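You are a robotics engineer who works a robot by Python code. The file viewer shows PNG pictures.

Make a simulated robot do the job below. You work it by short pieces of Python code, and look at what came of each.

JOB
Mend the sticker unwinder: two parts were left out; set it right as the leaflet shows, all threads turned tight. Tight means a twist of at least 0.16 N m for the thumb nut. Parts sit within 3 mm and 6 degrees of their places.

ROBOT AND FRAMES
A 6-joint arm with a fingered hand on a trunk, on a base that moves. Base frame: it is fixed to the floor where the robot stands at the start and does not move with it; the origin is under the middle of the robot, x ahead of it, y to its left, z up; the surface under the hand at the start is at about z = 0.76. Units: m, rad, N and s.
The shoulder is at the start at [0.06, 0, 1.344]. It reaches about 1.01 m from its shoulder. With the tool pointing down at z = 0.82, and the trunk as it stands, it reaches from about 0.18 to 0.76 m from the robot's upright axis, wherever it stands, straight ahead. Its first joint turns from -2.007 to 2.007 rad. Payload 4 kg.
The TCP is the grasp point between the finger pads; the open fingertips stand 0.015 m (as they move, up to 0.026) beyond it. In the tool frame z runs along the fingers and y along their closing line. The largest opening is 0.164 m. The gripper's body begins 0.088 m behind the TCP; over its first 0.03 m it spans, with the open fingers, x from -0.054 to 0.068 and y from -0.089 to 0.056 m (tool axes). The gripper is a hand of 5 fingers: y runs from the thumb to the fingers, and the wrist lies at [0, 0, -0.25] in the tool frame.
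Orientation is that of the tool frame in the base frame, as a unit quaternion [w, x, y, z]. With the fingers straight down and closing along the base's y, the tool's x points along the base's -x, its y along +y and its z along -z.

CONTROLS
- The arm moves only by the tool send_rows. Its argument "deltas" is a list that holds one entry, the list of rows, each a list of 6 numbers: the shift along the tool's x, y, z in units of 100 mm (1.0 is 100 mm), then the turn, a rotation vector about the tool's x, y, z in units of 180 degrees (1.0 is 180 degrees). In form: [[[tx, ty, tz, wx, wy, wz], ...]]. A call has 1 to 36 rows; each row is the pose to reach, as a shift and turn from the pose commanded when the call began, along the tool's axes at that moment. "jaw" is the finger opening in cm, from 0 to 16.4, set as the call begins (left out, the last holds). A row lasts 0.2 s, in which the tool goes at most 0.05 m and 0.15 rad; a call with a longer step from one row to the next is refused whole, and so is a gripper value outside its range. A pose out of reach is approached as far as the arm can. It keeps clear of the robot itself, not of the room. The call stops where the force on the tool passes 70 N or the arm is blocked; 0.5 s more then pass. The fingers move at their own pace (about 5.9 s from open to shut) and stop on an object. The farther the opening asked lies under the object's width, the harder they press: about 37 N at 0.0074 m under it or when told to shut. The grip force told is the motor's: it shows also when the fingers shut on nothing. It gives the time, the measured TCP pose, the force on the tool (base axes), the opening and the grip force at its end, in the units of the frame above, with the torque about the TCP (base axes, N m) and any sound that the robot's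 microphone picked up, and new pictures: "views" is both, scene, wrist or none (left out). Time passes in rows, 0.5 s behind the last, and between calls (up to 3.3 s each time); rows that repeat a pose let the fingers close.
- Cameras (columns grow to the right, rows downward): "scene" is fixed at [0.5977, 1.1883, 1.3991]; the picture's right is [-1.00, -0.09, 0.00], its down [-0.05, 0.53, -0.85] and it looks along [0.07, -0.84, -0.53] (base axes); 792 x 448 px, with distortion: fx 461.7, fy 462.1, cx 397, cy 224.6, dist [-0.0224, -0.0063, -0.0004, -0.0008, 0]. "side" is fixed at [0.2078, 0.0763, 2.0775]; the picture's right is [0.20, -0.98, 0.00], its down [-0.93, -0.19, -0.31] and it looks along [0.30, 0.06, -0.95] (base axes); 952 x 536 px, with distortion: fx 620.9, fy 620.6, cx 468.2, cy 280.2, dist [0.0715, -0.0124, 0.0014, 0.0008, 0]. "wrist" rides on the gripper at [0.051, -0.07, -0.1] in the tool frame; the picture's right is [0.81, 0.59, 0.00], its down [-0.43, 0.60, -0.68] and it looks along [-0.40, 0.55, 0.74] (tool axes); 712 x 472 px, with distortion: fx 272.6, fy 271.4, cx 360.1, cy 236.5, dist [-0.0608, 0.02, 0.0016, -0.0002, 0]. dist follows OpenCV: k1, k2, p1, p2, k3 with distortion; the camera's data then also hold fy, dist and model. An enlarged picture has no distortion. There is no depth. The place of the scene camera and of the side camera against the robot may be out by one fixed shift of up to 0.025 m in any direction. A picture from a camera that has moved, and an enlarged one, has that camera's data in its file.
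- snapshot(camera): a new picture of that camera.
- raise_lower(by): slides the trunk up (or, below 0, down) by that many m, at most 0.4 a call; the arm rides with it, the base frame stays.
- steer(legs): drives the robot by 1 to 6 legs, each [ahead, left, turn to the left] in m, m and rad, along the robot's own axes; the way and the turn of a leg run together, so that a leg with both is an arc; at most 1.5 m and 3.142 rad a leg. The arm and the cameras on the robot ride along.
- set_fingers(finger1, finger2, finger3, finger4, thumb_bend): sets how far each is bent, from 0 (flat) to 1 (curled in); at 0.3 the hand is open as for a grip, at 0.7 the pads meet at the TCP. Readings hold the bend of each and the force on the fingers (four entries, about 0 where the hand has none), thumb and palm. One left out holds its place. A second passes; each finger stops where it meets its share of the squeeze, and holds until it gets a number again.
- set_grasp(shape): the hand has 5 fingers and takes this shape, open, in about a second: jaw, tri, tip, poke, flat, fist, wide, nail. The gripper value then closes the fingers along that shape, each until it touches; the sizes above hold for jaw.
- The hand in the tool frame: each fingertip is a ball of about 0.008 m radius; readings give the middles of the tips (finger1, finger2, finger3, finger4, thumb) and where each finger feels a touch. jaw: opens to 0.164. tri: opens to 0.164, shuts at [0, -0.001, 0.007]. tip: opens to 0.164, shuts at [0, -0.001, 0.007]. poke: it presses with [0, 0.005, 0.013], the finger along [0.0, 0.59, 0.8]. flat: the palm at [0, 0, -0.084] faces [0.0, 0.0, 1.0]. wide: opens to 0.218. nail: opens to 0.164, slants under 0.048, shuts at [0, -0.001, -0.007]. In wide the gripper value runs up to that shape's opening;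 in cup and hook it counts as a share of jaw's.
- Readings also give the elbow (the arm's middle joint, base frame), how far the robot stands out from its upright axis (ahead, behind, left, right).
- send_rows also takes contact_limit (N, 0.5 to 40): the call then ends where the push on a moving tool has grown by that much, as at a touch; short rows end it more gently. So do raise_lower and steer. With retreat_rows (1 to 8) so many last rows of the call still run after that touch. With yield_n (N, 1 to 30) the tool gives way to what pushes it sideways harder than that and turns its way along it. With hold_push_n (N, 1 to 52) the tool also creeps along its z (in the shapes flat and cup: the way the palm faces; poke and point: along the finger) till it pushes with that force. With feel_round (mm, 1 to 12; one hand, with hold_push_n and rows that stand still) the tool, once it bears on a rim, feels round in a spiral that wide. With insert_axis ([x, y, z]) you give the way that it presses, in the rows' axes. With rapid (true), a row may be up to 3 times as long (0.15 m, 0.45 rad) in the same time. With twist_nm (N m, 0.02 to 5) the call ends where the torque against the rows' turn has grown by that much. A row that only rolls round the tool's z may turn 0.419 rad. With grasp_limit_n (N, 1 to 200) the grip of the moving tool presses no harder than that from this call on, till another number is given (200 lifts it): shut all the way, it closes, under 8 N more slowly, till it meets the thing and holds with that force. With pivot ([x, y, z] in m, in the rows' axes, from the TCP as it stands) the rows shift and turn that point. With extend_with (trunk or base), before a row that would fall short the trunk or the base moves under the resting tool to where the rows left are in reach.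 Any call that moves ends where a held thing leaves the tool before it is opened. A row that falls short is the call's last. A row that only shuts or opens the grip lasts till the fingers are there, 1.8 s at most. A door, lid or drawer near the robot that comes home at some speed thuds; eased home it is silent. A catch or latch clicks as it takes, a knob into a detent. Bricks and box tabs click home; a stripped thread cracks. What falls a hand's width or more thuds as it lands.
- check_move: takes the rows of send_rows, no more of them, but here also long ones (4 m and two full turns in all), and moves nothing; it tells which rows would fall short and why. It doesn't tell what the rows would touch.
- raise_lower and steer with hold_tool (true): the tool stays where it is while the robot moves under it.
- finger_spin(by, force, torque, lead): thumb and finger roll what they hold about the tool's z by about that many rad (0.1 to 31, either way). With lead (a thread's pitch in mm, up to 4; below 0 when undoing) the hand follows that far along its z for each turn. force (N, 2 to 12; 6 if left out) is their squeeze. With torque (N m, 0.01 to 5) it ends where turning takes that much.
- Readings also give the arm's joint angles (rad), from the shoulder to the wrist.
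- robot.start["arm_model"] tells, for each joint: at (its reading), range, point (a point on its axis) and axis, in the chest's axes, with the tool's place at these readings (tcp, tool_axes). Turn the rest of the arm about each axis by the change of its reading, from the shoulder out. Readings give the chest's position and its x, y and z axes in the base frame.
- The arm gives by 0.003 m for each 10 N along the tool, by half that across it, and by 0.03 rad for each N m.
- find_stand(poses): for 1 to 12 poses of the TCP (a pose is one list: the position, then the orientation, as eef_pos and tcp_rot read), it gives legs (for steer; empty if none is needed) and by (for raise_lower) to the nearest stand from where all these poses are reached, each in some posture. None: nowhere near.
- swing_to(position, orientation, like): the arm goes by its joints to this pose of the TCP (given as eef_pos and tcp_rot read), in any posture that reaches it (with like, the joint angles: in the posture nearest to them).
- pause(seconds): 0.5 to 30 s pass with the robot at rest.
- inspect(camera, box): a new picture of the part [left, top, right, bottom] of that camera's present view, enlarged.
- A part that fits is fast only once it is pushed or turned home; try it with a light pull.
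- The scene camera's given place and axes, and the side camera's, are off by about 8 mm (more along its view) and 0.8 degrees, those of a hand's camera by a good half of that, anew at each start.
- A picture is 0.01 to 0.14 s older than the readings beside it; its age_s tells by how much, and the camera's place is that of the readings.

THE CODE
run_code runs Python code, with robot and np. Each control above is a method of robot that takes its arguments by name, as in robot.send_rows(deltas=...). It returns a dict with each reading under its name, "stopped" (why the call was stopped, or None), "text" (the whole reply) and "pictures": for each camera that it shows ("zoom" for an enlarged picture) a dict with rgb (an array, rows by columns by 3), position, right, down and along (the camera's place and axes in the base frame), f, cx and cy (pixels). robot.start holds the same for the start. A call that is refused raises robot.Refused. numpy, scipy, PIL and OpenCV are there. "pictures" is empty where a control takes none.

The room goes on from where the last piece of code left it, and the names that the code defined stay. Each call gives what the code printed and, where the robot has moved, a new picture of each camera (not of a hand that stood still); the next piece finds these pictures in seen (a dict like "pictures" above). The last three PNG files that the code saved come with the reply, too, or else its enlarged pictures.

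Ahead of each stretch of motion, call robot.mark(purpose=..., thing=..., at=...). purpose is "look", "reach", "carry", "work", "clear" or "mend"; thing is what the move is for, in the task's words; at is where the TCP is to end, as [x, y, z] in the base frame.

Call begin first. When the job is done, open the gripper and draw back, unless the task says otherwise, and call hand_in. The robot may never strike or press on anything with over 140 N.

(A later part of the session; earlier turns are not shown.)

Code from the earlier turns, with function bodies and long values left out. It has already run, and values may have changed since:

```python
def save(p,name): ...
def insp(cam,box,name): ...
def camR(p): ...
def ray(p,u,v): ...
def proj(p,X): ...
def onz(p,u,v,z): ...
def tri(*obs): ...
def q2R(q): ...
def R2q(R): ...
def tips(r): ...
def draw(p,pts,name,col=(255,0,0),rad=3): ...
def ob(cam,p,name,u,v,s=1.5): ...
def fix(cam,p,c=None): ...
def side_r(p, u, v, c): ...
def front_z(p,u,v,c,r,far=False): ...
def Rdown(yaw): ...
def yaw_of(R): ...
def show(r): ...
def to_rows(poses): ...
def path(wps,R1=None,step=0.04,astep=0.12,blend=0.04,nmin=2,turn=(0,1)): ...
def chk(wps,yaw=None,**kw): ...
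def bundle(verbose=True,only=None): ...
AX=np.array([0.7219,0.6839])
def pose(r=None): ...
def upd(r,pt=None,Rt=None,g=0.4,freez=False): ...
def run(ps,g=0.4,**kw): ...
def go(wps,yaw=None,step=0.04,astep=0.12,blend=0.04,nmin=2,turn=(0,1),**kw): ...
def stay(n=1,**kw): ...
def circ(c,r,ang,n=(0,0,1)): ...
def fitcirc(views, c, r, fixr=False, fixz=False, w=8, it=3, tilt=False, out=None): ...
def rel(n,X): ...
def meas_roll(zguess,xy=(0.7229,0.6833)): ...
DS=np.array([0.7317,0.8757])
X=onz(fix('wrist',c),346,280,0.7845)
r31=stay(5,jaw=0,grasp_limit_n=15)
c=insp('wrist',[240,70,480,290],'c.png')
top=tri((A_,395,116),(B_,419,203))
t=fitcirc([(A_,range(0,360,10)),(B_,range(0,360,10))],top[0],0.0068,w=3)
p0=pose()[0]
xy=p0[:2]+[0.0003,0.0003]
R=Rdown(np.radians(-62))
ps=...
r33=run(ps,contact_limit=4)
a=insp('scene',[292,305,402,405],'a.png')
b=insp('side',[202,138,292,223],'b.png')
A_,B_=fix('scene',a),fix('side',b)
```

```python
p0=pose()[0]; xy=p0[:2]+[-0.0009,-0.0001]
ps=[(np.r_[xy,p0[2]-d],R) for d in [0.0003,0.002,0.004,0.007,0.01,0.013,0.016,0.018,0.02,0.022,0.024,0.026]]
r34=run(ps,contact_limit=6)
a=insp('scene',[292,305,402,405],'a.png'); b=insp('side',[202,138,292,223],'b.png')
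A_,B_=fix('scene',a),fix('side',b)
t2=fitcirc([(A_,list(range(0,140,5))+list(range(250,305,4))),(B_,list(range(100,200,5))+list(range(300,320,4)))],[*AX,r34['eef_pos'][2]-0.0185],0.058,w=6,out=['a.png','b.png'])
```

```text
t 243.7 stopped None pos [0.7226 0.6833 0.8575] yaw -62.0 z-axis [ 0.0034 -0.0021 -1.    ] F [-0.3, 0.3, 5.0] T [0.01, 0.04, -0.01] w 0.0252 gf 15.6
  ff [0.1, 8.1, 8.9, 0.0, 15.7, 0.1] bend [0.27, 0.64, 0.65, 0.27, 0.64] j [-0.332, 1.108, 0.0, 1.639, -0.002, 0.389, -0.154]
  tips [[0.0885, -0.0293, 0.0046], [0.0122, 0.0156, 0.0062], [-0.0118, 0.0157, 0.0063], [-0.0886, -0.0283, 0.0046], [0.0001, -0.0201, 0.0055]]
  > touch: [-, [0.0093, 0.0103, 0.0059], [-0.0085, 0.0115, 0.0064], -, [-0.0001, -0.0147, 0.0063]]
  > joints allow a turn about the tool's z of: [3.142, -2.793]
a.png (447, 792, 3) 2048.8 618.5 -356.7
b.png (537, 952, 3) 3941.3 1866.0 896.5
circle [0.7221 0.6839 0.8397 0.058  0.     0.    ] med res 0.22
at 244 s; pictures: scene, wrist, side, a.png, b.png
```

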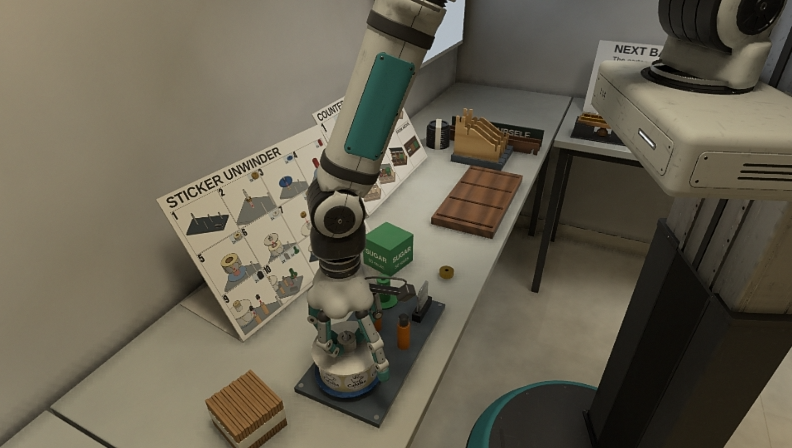

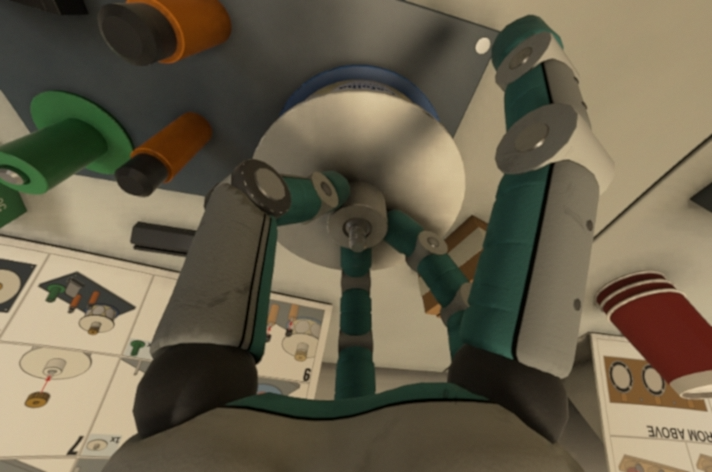

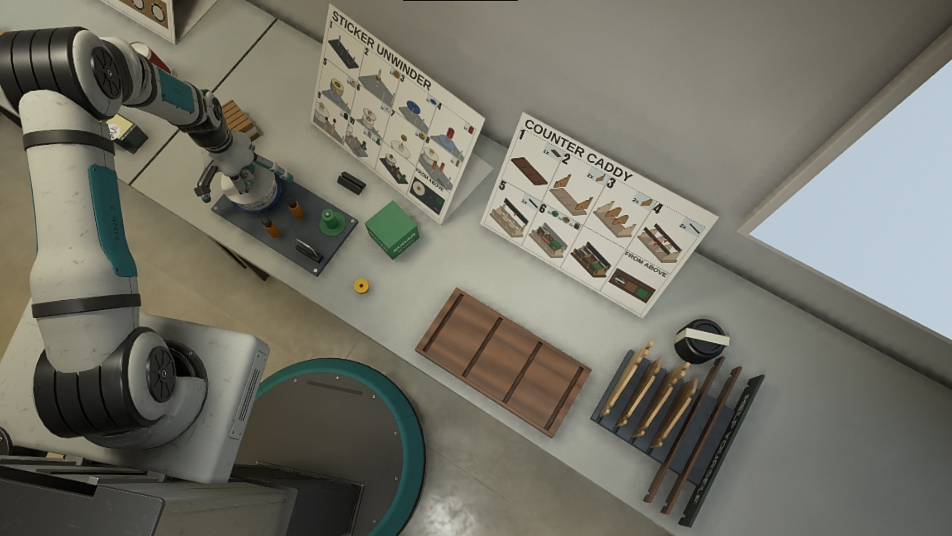

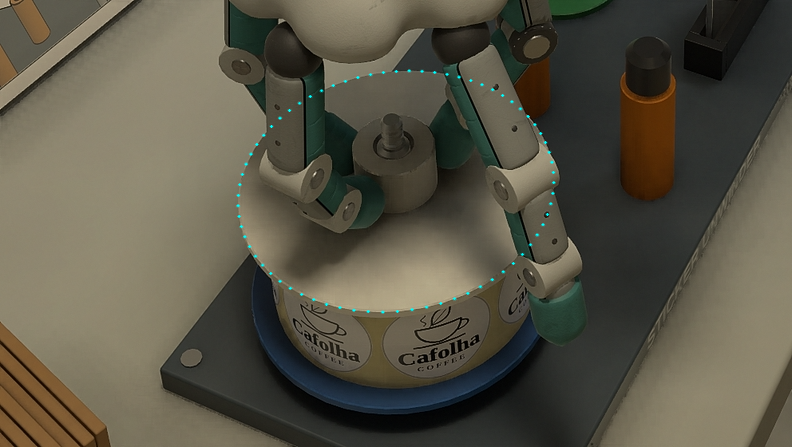

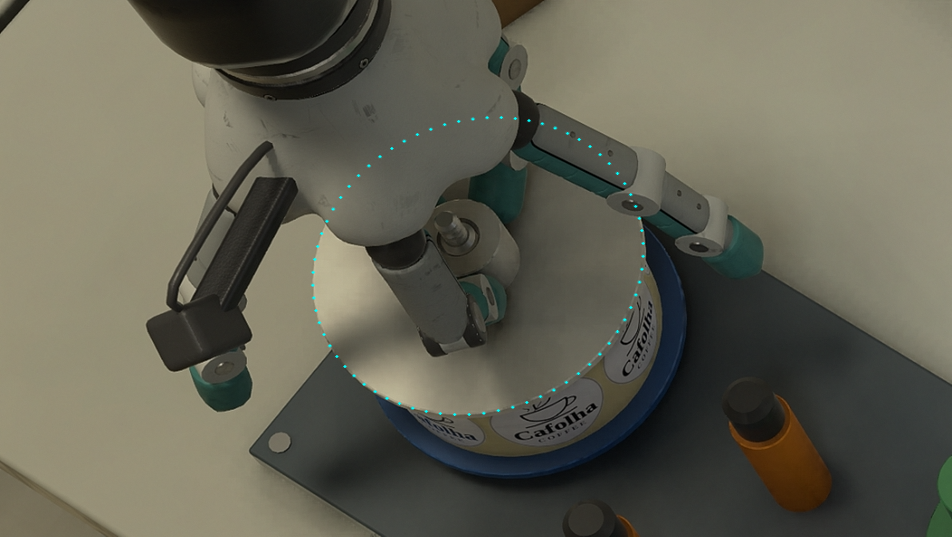

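```python
robot.mark(purpose='clear',thing='white top disc',at=[*map(float,AX),0.858])
stay(2,jaw=4.3)
NT=np.array([0.5528,0.3903])
robot.mark(purpose='reach',thing='thumb nut',at=[*map(float,NT),0.777])
p0=pose()[0]
r35=go([[p0[0],p0[1],0.935],[*NT,0.915],[*NT,0.795]],-62,step=0.035)
c=insp('wrist',[270,130,450,280],'c.png')
st_s=insp('scene',[305,318,395,398],'a.png')
x=fitcirc([(fix('wrist',c),range(0,360,15))],[*NT,0.7757],0.0042,fixz=True,fixr=True,w=10,out=['c.png']); print(pose()[0],pose(r35)[0])
```

```text
t 246.3 stopped None pos [0.7227 0.6829 0.8578] yaw -62.0 z-axis [ 0.0034 -0.0021 -1.    ] F [0.8, 0.9, -0.2] T [0.0, -0.02, -0.03] w 0.043 gf 0.1
  ff [0.0, 0.0, 0.0, 0.1, 0.1, 0.0] bend [0.0, 0.6, 0.6, 0.0, 0.59] j [-0.332, 1.107, 0.0, 1.641, -0.003, 0.391, -0.152]
  tips [[0.1132, -0.0374, -0.0114], [0.0172, 0.0227, 0.0071], [-0.017, 0.0241, 0.007], [-0.1119, -0.0359, -0.0097], [0.0001, -0.0292, 0.0058]]
  > mean force: [-0.07, 0.16, 0.52]
  > joints allow a turn about the tool's z of: [3.142, -2.793]
t 250.9 stopped None pos [0.5532 0.3888 0.7932] yaw -62.0 z-axis [-0.0038 -0.0024 -1.    ] F [-0.1, 0.1, -0.1] T [0.0, 0.01, 0.04] w 0.043 gf 0.0
  ff [0.0, 0.0, 0.0, 0.1, 0.0, 0.1] bend [0.0, 0.6, 0.59, 0.0, 0.59] j [0.358, 1.157, 0.0, 2.054, 0.042, -0.066, -0.887]
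  tips [[0.1132, -0.0374, -0.0114], [0.0172, 0.0227, 0.0071], [-0.017, 0.0241, 0.007], [-0.1127, -0.0365, -0.0113], [0.0001, -0.0292, 0.0058]]
  > joints allow a turn about the tool's z of: [4.014, -2.269]
c.png (475, 712, 3) 846.5 356.1 337.9
a.png (447, 792, 3) 2560.4 657.3 -518.3
circle [0.5527 0.3901 0.7757 0.0042 0.     0.    ] med res 0.54
[0.553  0.3897 0.7943] [0.5532 0.3888 0.7932]
at 251 s; pictures: scene, wrist, side, a.png, c.png
```

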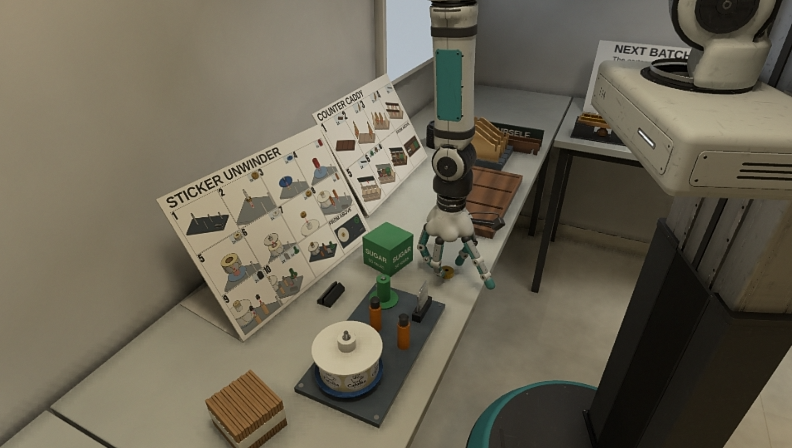

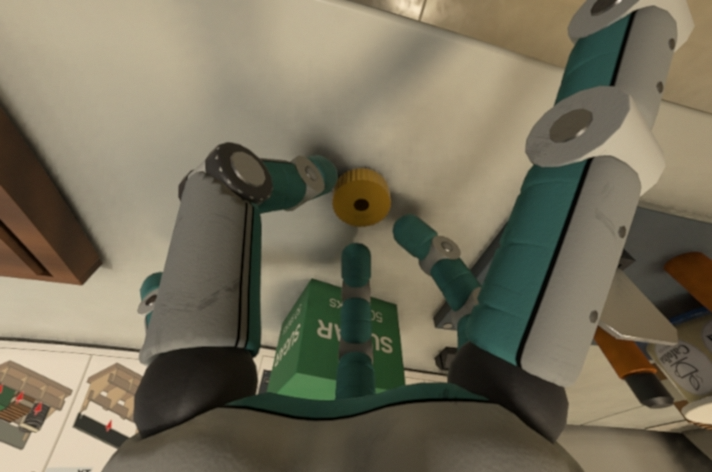

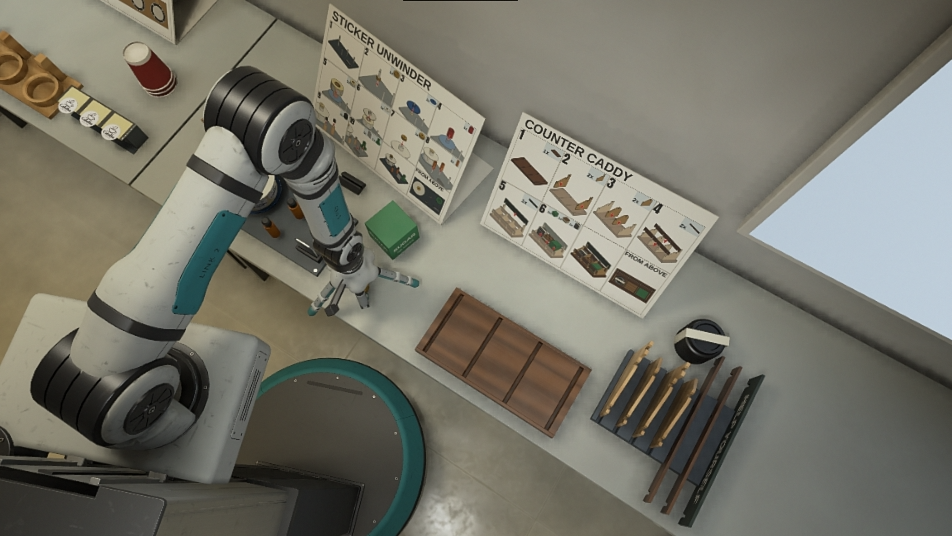

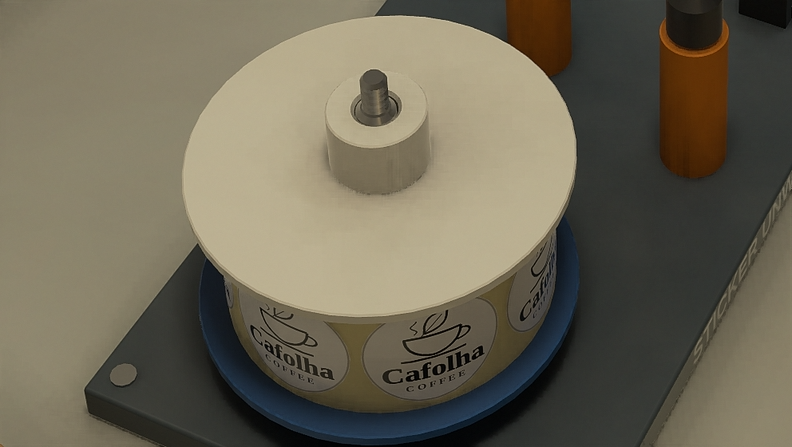

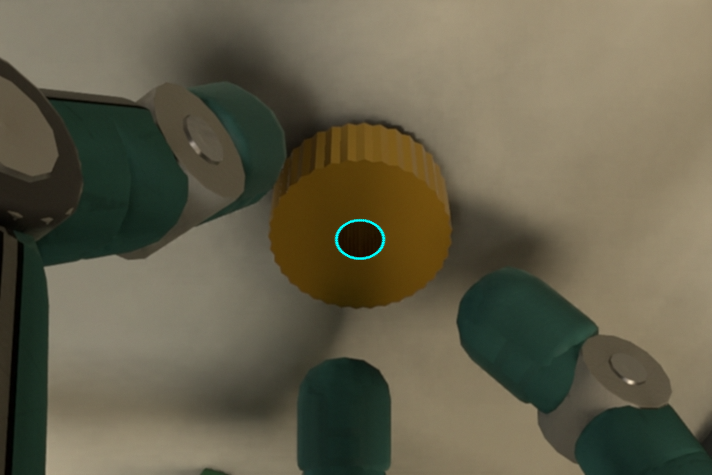

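```python
go([[0.5527,0.3904,0.7768]],-62,step=0.008)
r36=stay(5,jaw=0,grasp_limit_n=10)
c=insp('wrist',[270,150,450,300],'c.png')
assert r36['width']>0.022 and r36['gripper_force']>7
robot.mark(purpose='carry',thing='thumb nut',at=[*map(float,AX),0.884])
p0=pose()[0]
r37=go([[p0[0],p0[1],0.925],[*AX,0.935],[*AX,0.896]],78,astep=0.14,turn=(0.2,0.95))
a=insp('scene',[315,300,385,355],'a.png')
b=insp('side',[210,145,275,195],'b.png')
c=insp('wrist',[270,150,450,300],'c.png')
```

```text
t 251.9 stopped None pos [0.5541 0.3907 0.7767] yaw -62.0 z-axis [-0.0038 -0.0024 -1.    ] F [0.1, 0.9, 0.1] T [0.03, 0.04, 0.02] w 0.043 gf 0.1
  ff [0.0, 0.0, 0.0, 0.0, 0.0, 0.1] bend [0.0, 0.6, 0.59, 0.0, 0.59] j [0.351, 1.206, 0.0, 2.018, 0.037, -0.079, -0.874]
  tips [[0.1132, -0.0374, -0.0114], [0.0172, 0.0227, 0.0071], [-0.017, 0.0241, 0.007], [-0.1127, -0.0365, -0.0113], [0.0001, -0.0292, 0.0058]]
  > joints allow a turn about the tool's z of: [3.84, -2.269]
t 254.2 stopped None pos [0.5538 0.3909 0.7766] yaw -62.0 z-axis [-0.0038 -0.0024 -1.    ] F [-0.1, -0.3, 0.2] T [0.0, 0.02, 0.01] w 0.027 gf 7.0
  ff [0.0, 4.7, 3.7, 0.0, 7.0, 0.0] bend [0.23, 0.64, 0.64, 0.26, 0.63] j [0.351, 1.206, 0.0, 2.018, 0.037, -0.079, -0.874]
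  tips [[0.0937, -0.0308, 0.0044], [0.0114, 0.0169, 0.0072], [-0.0117, 0.0171, 0.0069], [-0.0914, -0.0294, 0.0045], [0.0001, -0.0219, 0.0059]]
  > mean force: [-0.11, 0.04, 0.34]
  > touch: [-, [0.0106, 0.0125, 0.0072], [-0.0087, 0.0121, 0.0069], -, [0.0001, -0.0157, 0.0055]]
  > joints allow a turn about the tool's z of: [3.84, -2.269]
c.png (475, 712, 3) 848.9 356.1 274.4
Traceback (most recent call last):
  File "code50", line 5, in <module>
    assert r36['width']>0.022 and r36['gripper_force']>7
           ^^^^^^^^^^^^^^^^^^^^^^^^^^^^^^^^^^^^^^^^^^^^^
AssertionError
at 254 s; pictures: scene, wrist, side, c.png
```

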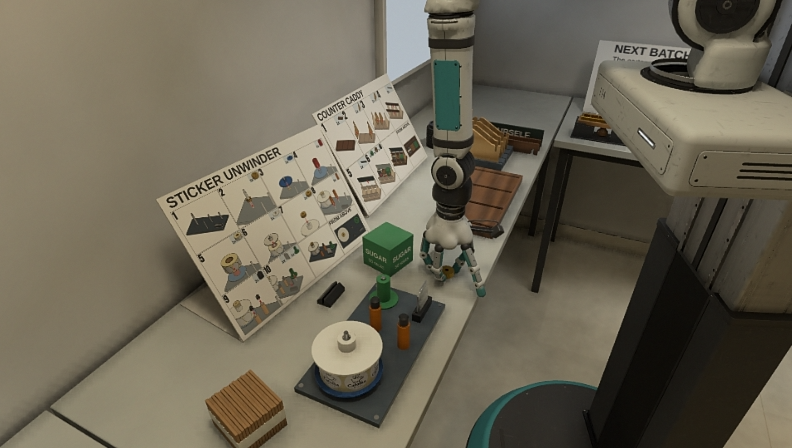

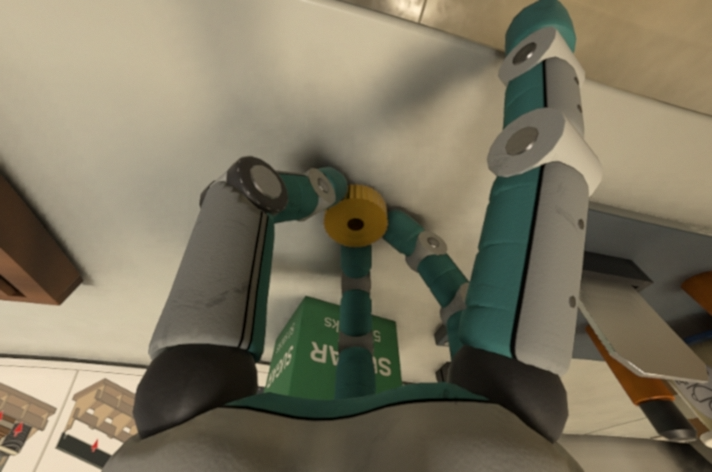

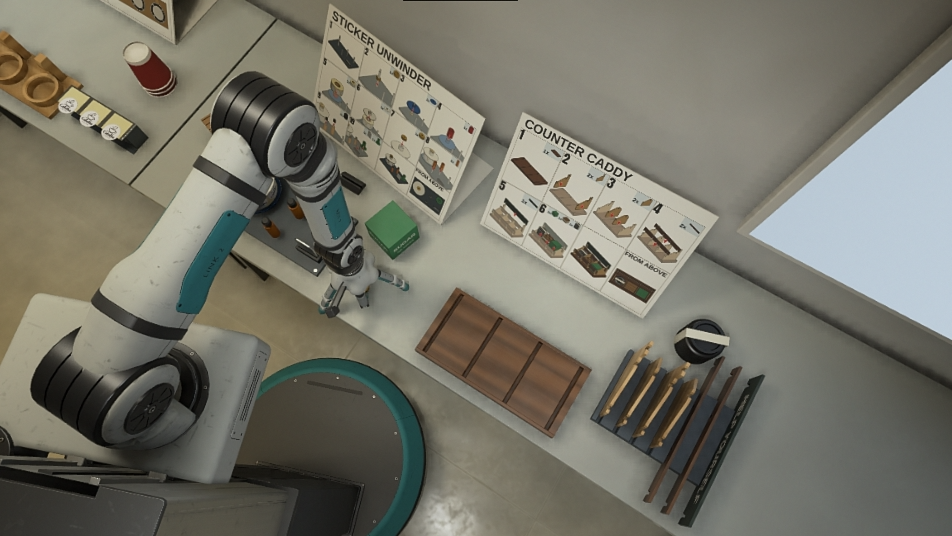

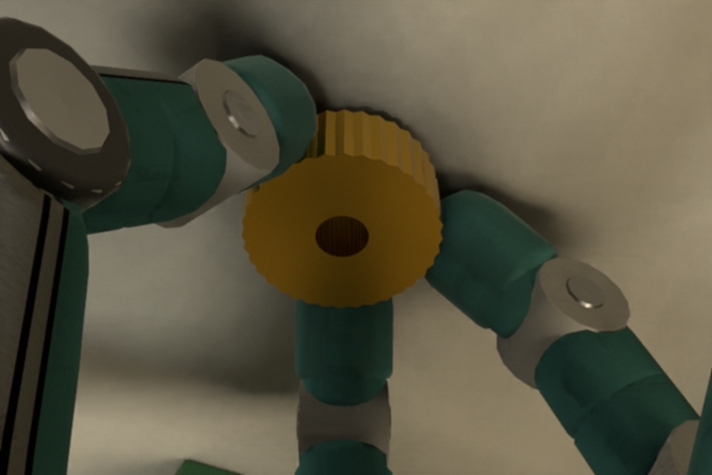

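```python
robot.mark(purpose='carry',thing='thumb nut',at=[*map(float,AX),0.884])
p0=pose()[0]
r37=go([[p0[0],p0[1],0.925],[*AX,0.935],[*AX,0.896]],78,astep=0.14,turn=(0.2,0.95))
a=insp('scene',[315,300,385,355],'a.png')
b=insp('side',[210,145,275,195],'b.png')
c=insp('wrist',[270,150,450,300],'c.png')
```

```text
t 261.2 stopped None pos [0.7215 0.6832 0.897 ] yaw 77.9 z-axis [ 0.0019  0.0041 -1.    ] F [0.2, 0.1, -1.0] T [-0.01, -0.03, 0.05] w 0.0263 gf 10.1
  ff [0.1, 6.1, 4.9, 0.1, 9.4, 0.0] bend [0.23, 0.64, 0.64, 0.26, 0.63] j [-0.33, 1.004, 0.0, 1.707, 0.01, 0.424, -2.608]
  tips [[0.0937, -0.0308, 0.0044], [0.0114, 0.0169, 0.0072], [-0.0117, 0.0171, 0.0069], [-0.0901, -0.0289, 0.0056], [0.0001, -0.0221, 0.0073]]
  > touch: [-, [0.0105, 0.0119, 0.007], [-0.0091, 0.0122, 0.0068], -, [0.0, -0.0162, 0.0065]]
  > joints allow a turn about the tool's z of: [5.585, -0.349]
a.png (447, 792, 3) 3736.6 777.0 -610.1
b.png (537, 952, 3) 6694.9 2884.8 1446.5
c.png (475, 712, 3) 848.9 356.1 274.4
at 261 s; pictures: scene, wrist, side, a.png, b.png, c.png
```

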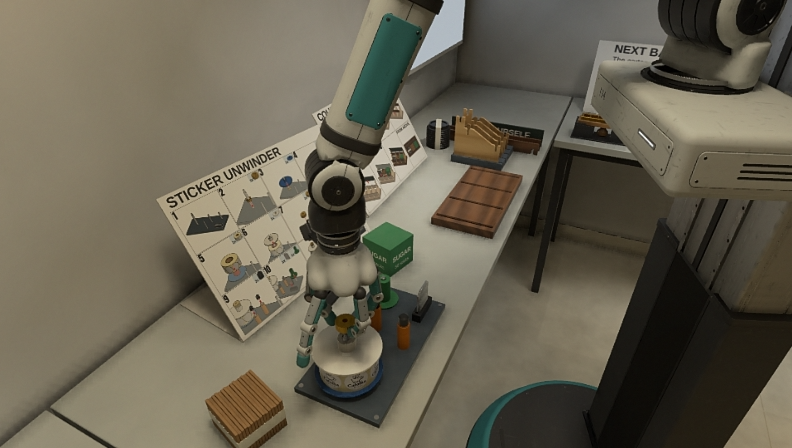

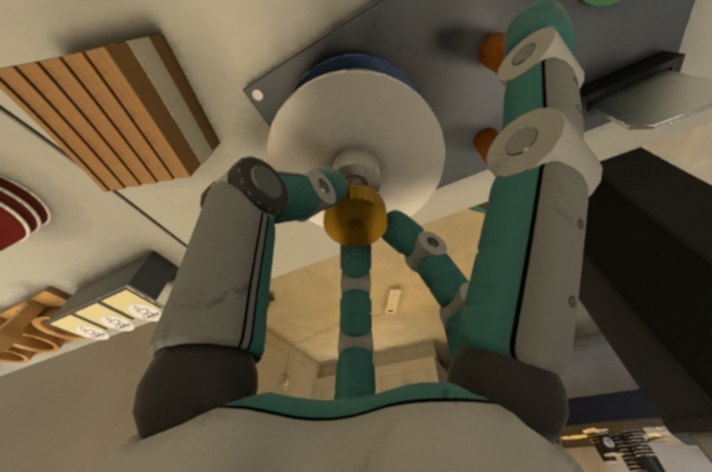

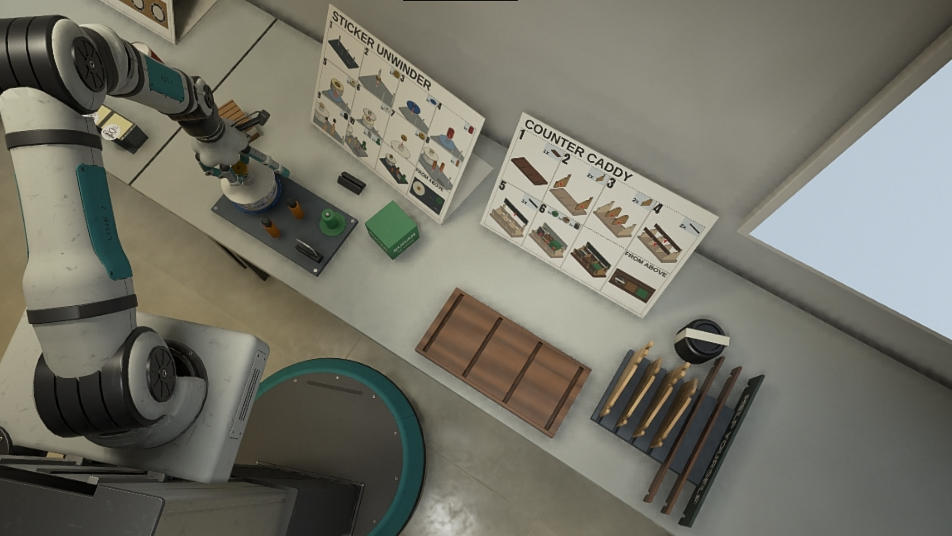

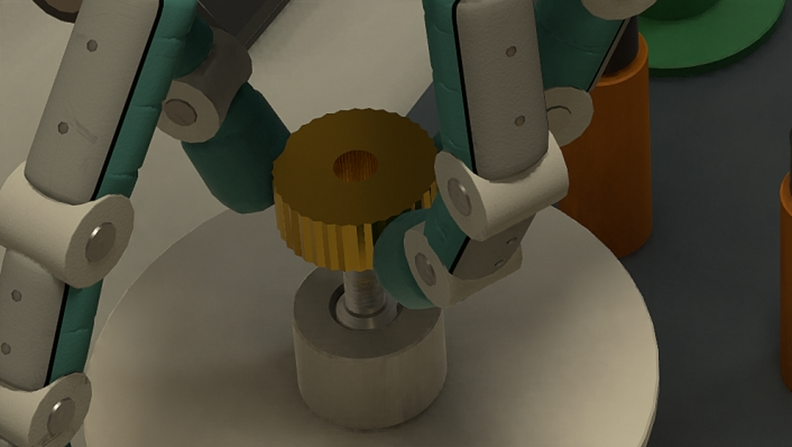

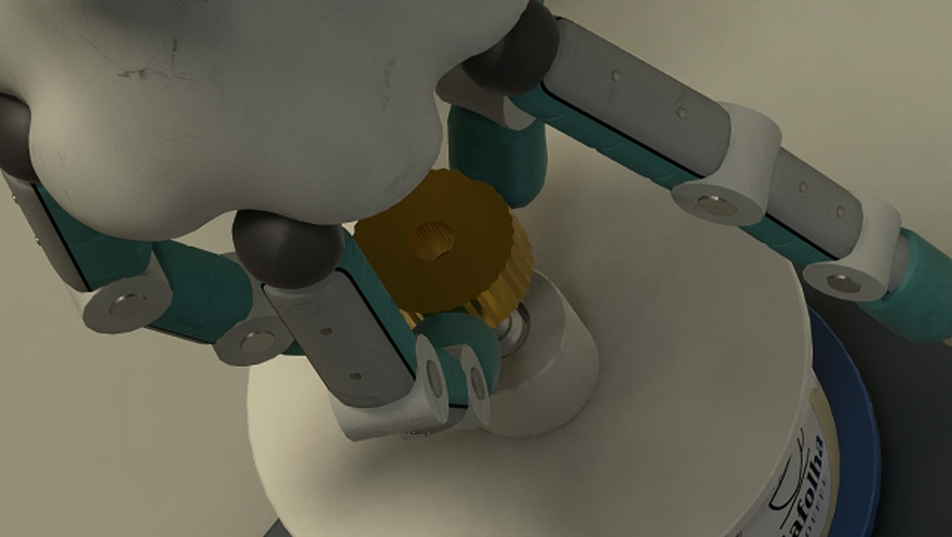

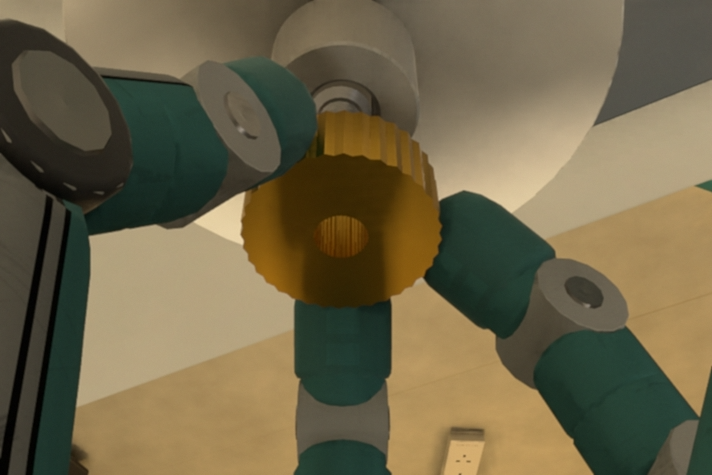

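```python
A_,B_,C_=fix('scene',a),fix('side',b),fix('wrist',c)
top=tri((A_,355,166),(B_,434,241)); print(top)
t=fitcirc([(A_,list(range(0,130,3))+list(range(215,360,3))),(B_,list(range(225,360,3))+list(range(0,20,3)))],top[0],0.016,w=4,tilt=True,out=['a.png','b.png'])
p_,R_=pose(r37); print('in tool',R_.T@(t[:3]-p_),pose())
```

```text
(array([0.722 , 0.683 , 0.8971]), [0.0, 0.0])
circle [ 0.722   0.6832  0.8973  0.016   0.0042 -0.0101] med res 0.5
in tool [-0.0001 -0.0005 -0.0003] (array([0.7217, 0.6836, 0.8964]), array([[-0.2085, -0.978 ,  0.0007],
       [-0.978 ,  0.2085,  0.0016],
       [-0.0017, -0.0004, -1.    ]]))
at 261 s; pictures: a.png, b.png
```

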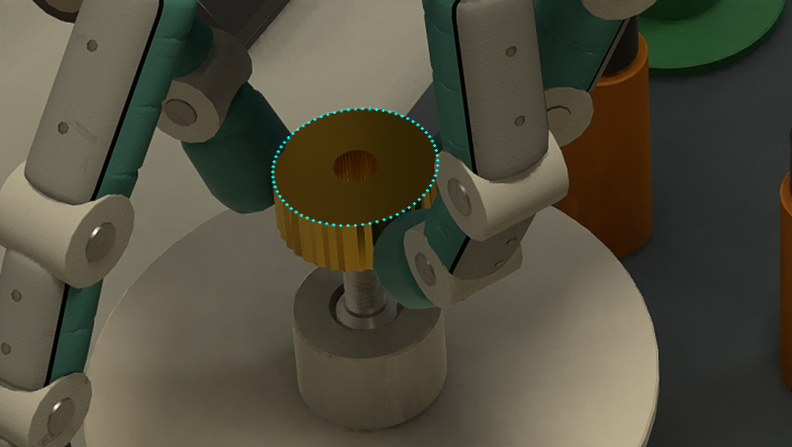

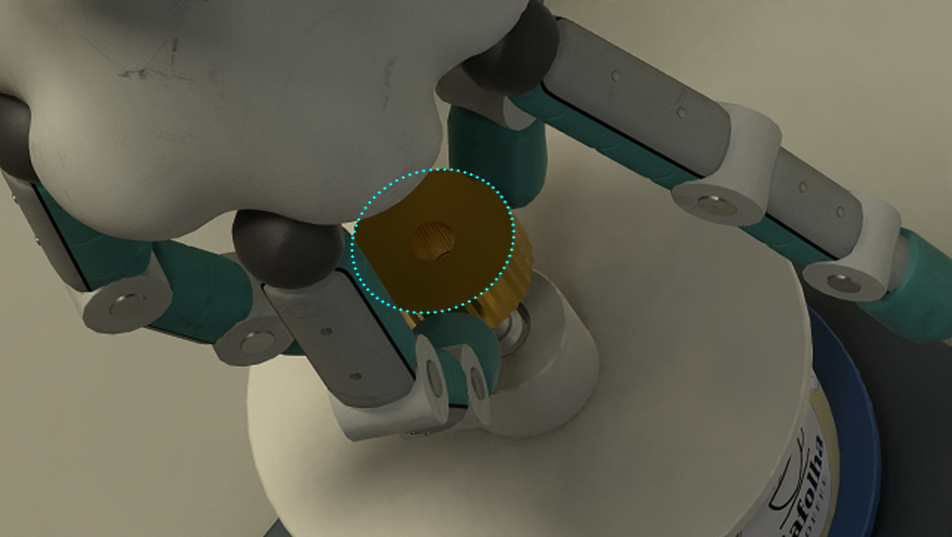

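```python
def meas_nut(z,ang_s=None,ang_d=None,w=7):
    a=insp('scene',[315,305,385,360],'a.png'); b=insp('side',[210,148,275,198],'b.png')
    A_,B_=fix('scene',a),fix('side',b)
    t=fitcirc([(A_,ang_s or list(range(0,130,3))+list(range(215,360,3))),(B_,ang_d or list(range(225,360,3))+list(range(0,20,3)))],[0.722,0.6842,z],0.016,w=w,fixr=True,tilt=False,out=['a.png','b.png'])
    return t,A_,B_
p0=pose()[0]; xy=p0[:2]+[-0.0001,0.0007]; R=Rdown(np.radians(78))
ps=[(np.r_[xy,p0[2]-d],R) for d in [0.002,0.005,0.007,0.009,0.0105,0.012,0.013,0.014,0.015,0.016,0.017,0.018]]
r38=run(ps,contact_limit=2.5,g=0.25)
t,A_,B_=meas_nut(r38['eef_pos'][2])
```

```text
t 263.4 stopped stopped in row 8: the force on the tool changed by as much as was asked; the commanded pose now lies on the row's line, as far along as the tool got pos [0.7232 0.6852 0.8823] yaw 78.4 z-axis [ 0.0018  0.0041 -1.    ] F [1.9, -1.6, -2.2] T [-0.02, -0.05, 0.04] w 0.0267 gf 9.6
  ff [0.0, 5.3, 4.6, 0.1, 10.9, 0.1] bend [0.23, 0.64, 0.64, 0.26, 0.63] j [-0.333, 1.04, 0.0, 1.688, 0.007, 0.407, -2.611]
  tips [[0.0937, -0.0308, 0.0044], [0.013, 0.0153, 0.0073], [-0.0119, 0.0159, 0.0058], [-0.0901, -0.0289, 0.0056], [0.0001, -0.0221, 0.0073]]
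  > touch: [-, [0.0103, 0.0104, 0.0077], [-0.0087, 0.0117, 0.0066], -, [-0.0003, -0.0164, 0.006]]
  > joints allow a turn about the tool's z of: [5.585, -0.349]
  > stopped in row 8: the force on the tool changed by as much as was asked; the commanded pose now lies on the row's line, as far along as the tool got
a.png (447, 792, 3) 3730.9 776.4 -649.6
b.png (537, 952, 3) 6683.9 2880.8 1413.0
circle [0.722  0.6842 0.8823 0.016  0.     0.    ] med res 0.51
at 263 s; pictures: scene, wrist, side, a.png, b.png
```

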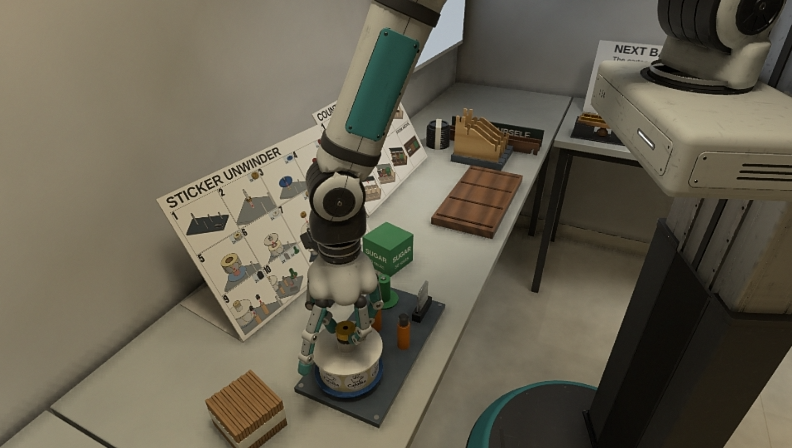

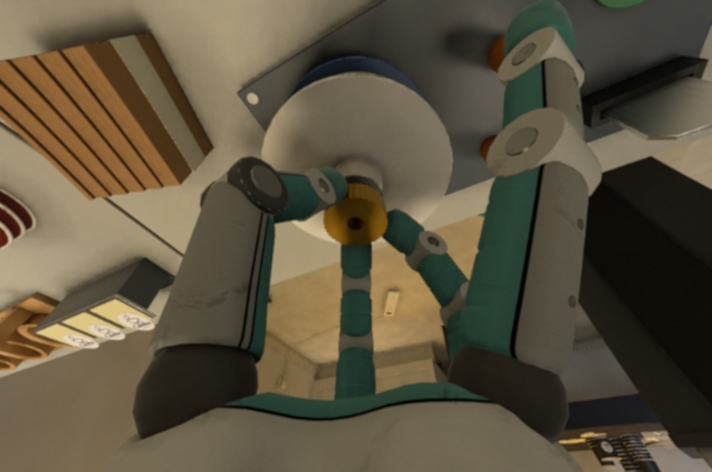

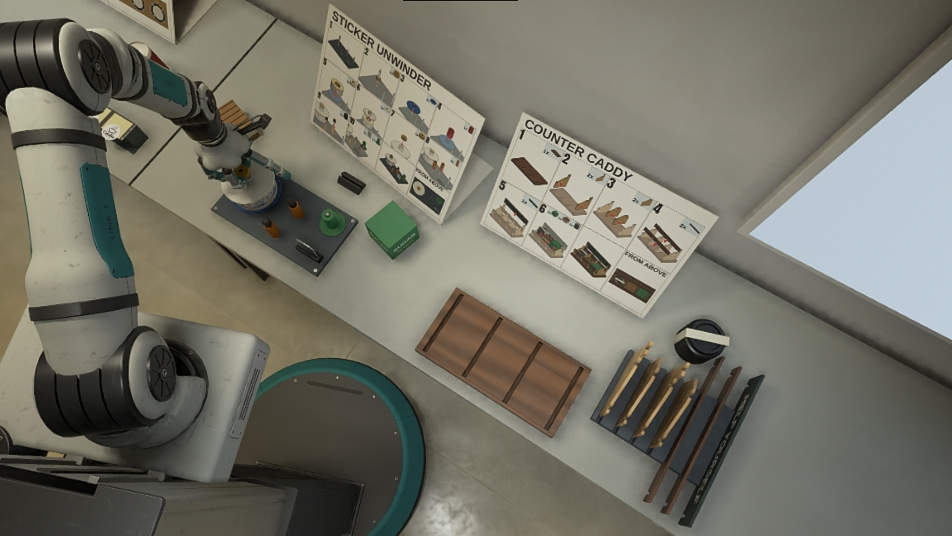

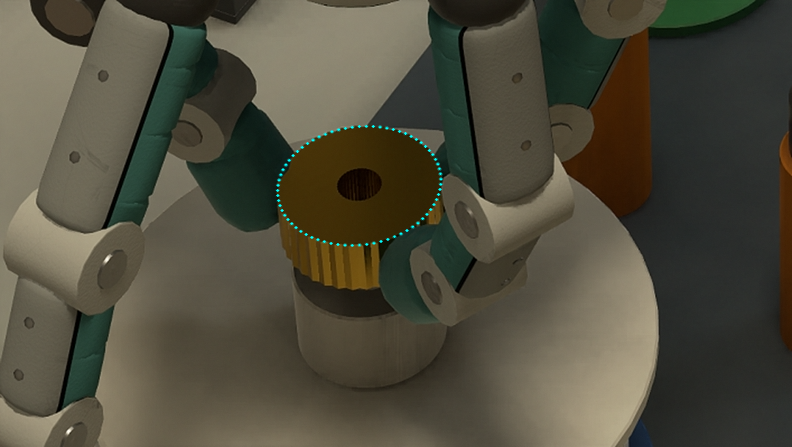

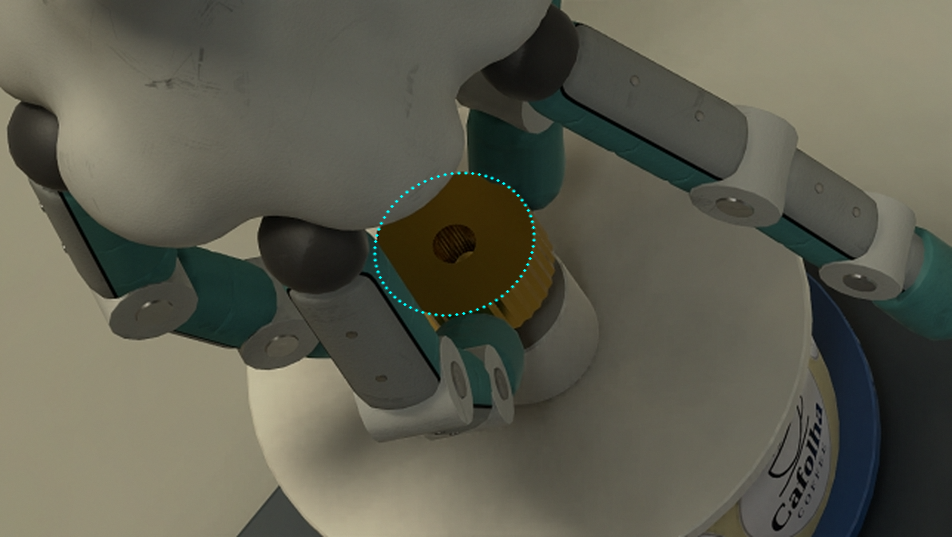

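```python
robot.mark(purpose='work',thing='thumb nut',at=[*map(float,AX),0.878])
angs=np.r_[0.1,0.3,np.arange(0.6,5.01,0.34),5.2]
r39=show(robot.send_rows(deltas=[[[0,0,0,0,0,float(x/np.pi)] for x in angs]],hold_push_n=2,twist_nm=0.12,views='none')); upd(r39)
t,A_,B_=meas_nut(0.8813,list(range(0,360,3)),list(range(0,360,3)),w=4)
```

```text
Traceback (most recent call last):
  File "code54", line 4, in <module>
    r39=show(robot.send_rows(deltas=[[[0,0,0,0,0,float(x/np.pi)] for x in angs]],hold_push_n=2,twist_nm=0.12,views='none')); upd(r39)
             ~~~~~~~~~~~~~~~^^^^^^^^^^^^^^^^^^^^^^^^^^^^^^^^^^^^^^^^^^^^^^^^^^^^^^^^^^^^^^^^^^^^^^^^^^^^^^^^^^^^^^^^^^^^^^
Refused: row 16 steps farther than a row can; nothing moved
at 263 s; pictures: scene, wrist, side
```

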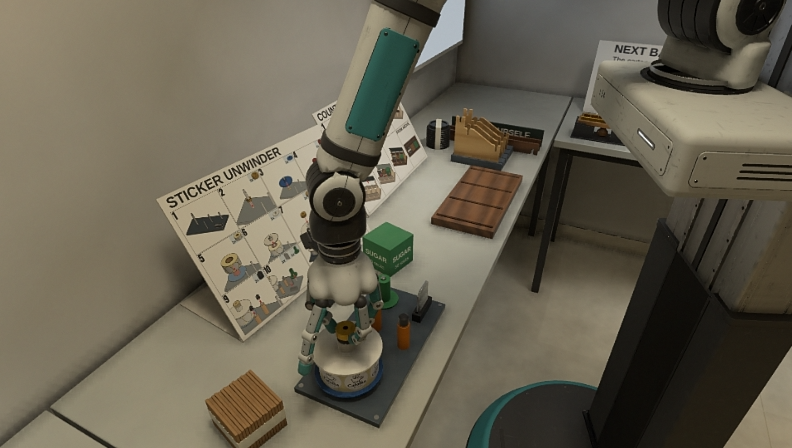

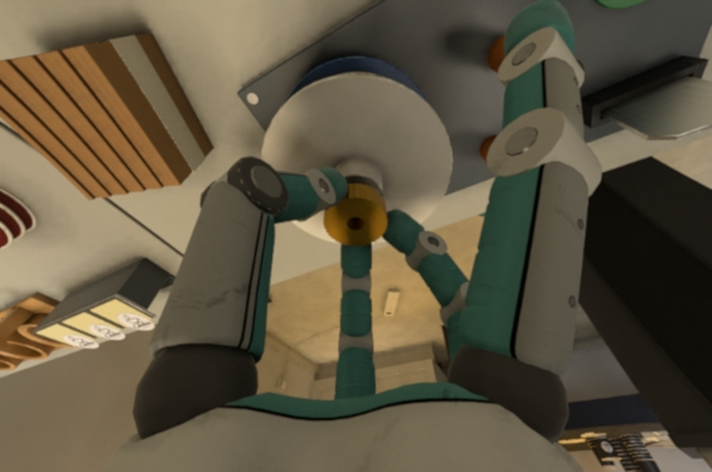

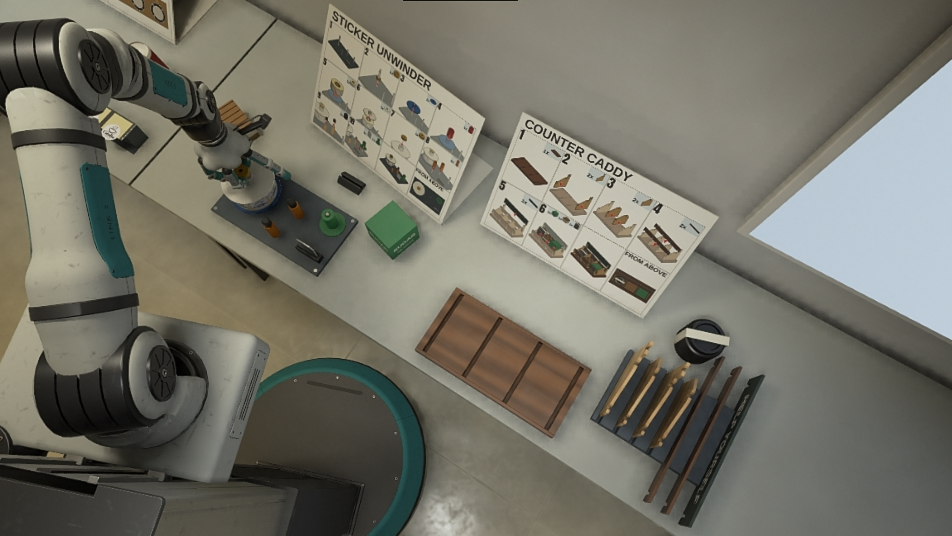

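```python
def roll_angles(tot,mx=0.36):
    n=int(np.ceil(abs(tot)/mx))+2; v=np.ones(n); v[0]=v[-1]=1/3; v[1]=v[-2]=2/3
    return np.cumsum(v)/v.sum()*tot
def roll(angs,**kw):
    r=show(robot.send_rows(deltas=[[[0,0,0,0,0,float(x/np.pi)] for x in angs]],views='none',**kw)); upd(r); return r
robot.mark(purpose='work',thing='thumb nut',at=[*map(float,AX),0.878])
r39=roll(roll_angles(5.03),hold_push_n=2,twist_nm=0.12)
t,A_,B_=meas_nut(0.8813,w=4)
```

```text
t 267.8 stopped None pos [0.7202 0.6833 0.8816] yaw 149.9 z-axis [ 0.001   0.0039 -1.    ] F [4.3, -3.8, 0.1] T [-0.03, -0.04, 0.05] w 0.0266 gf 9.6
  ff [0.0, 7.0, 5.7, 0.0, 9.9, 0.0] bend [0.23, 0.64, 0.64, 0.26, 0.63] j [-0.332, 1.044, 0.0, 1.684, 0.01, 0.408, 2.419]
  tips [[0.0937, -0.0308, 0.0044], [0.013, 0.0153, 0.0073], [-0.0115, 0.0163, 0.0053], [-0.0901, -0.0289, 0.0056], [-0.0006, -0.0225, 0.0064]]
  > touch: [-, [0.0104, 0.0122, 0.0077], [-0.008, 0.0123, 0.0056], -, [-0.0008, -0.0162, 0.0054]]
  > joints allow a turn about the tool's z of: [0.524, -5.411]
a.png (447, 792, 3) 3730.9 776.4 -649.6
b.png (537, 952, 3) 6683.9 2880.8 1413.0
circle [0.722  0.6841 0.8812 0.016  0.     0.    ] med res 0.5
at 268 s; pictures: scene, wrist, side, a.png, b.png
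```

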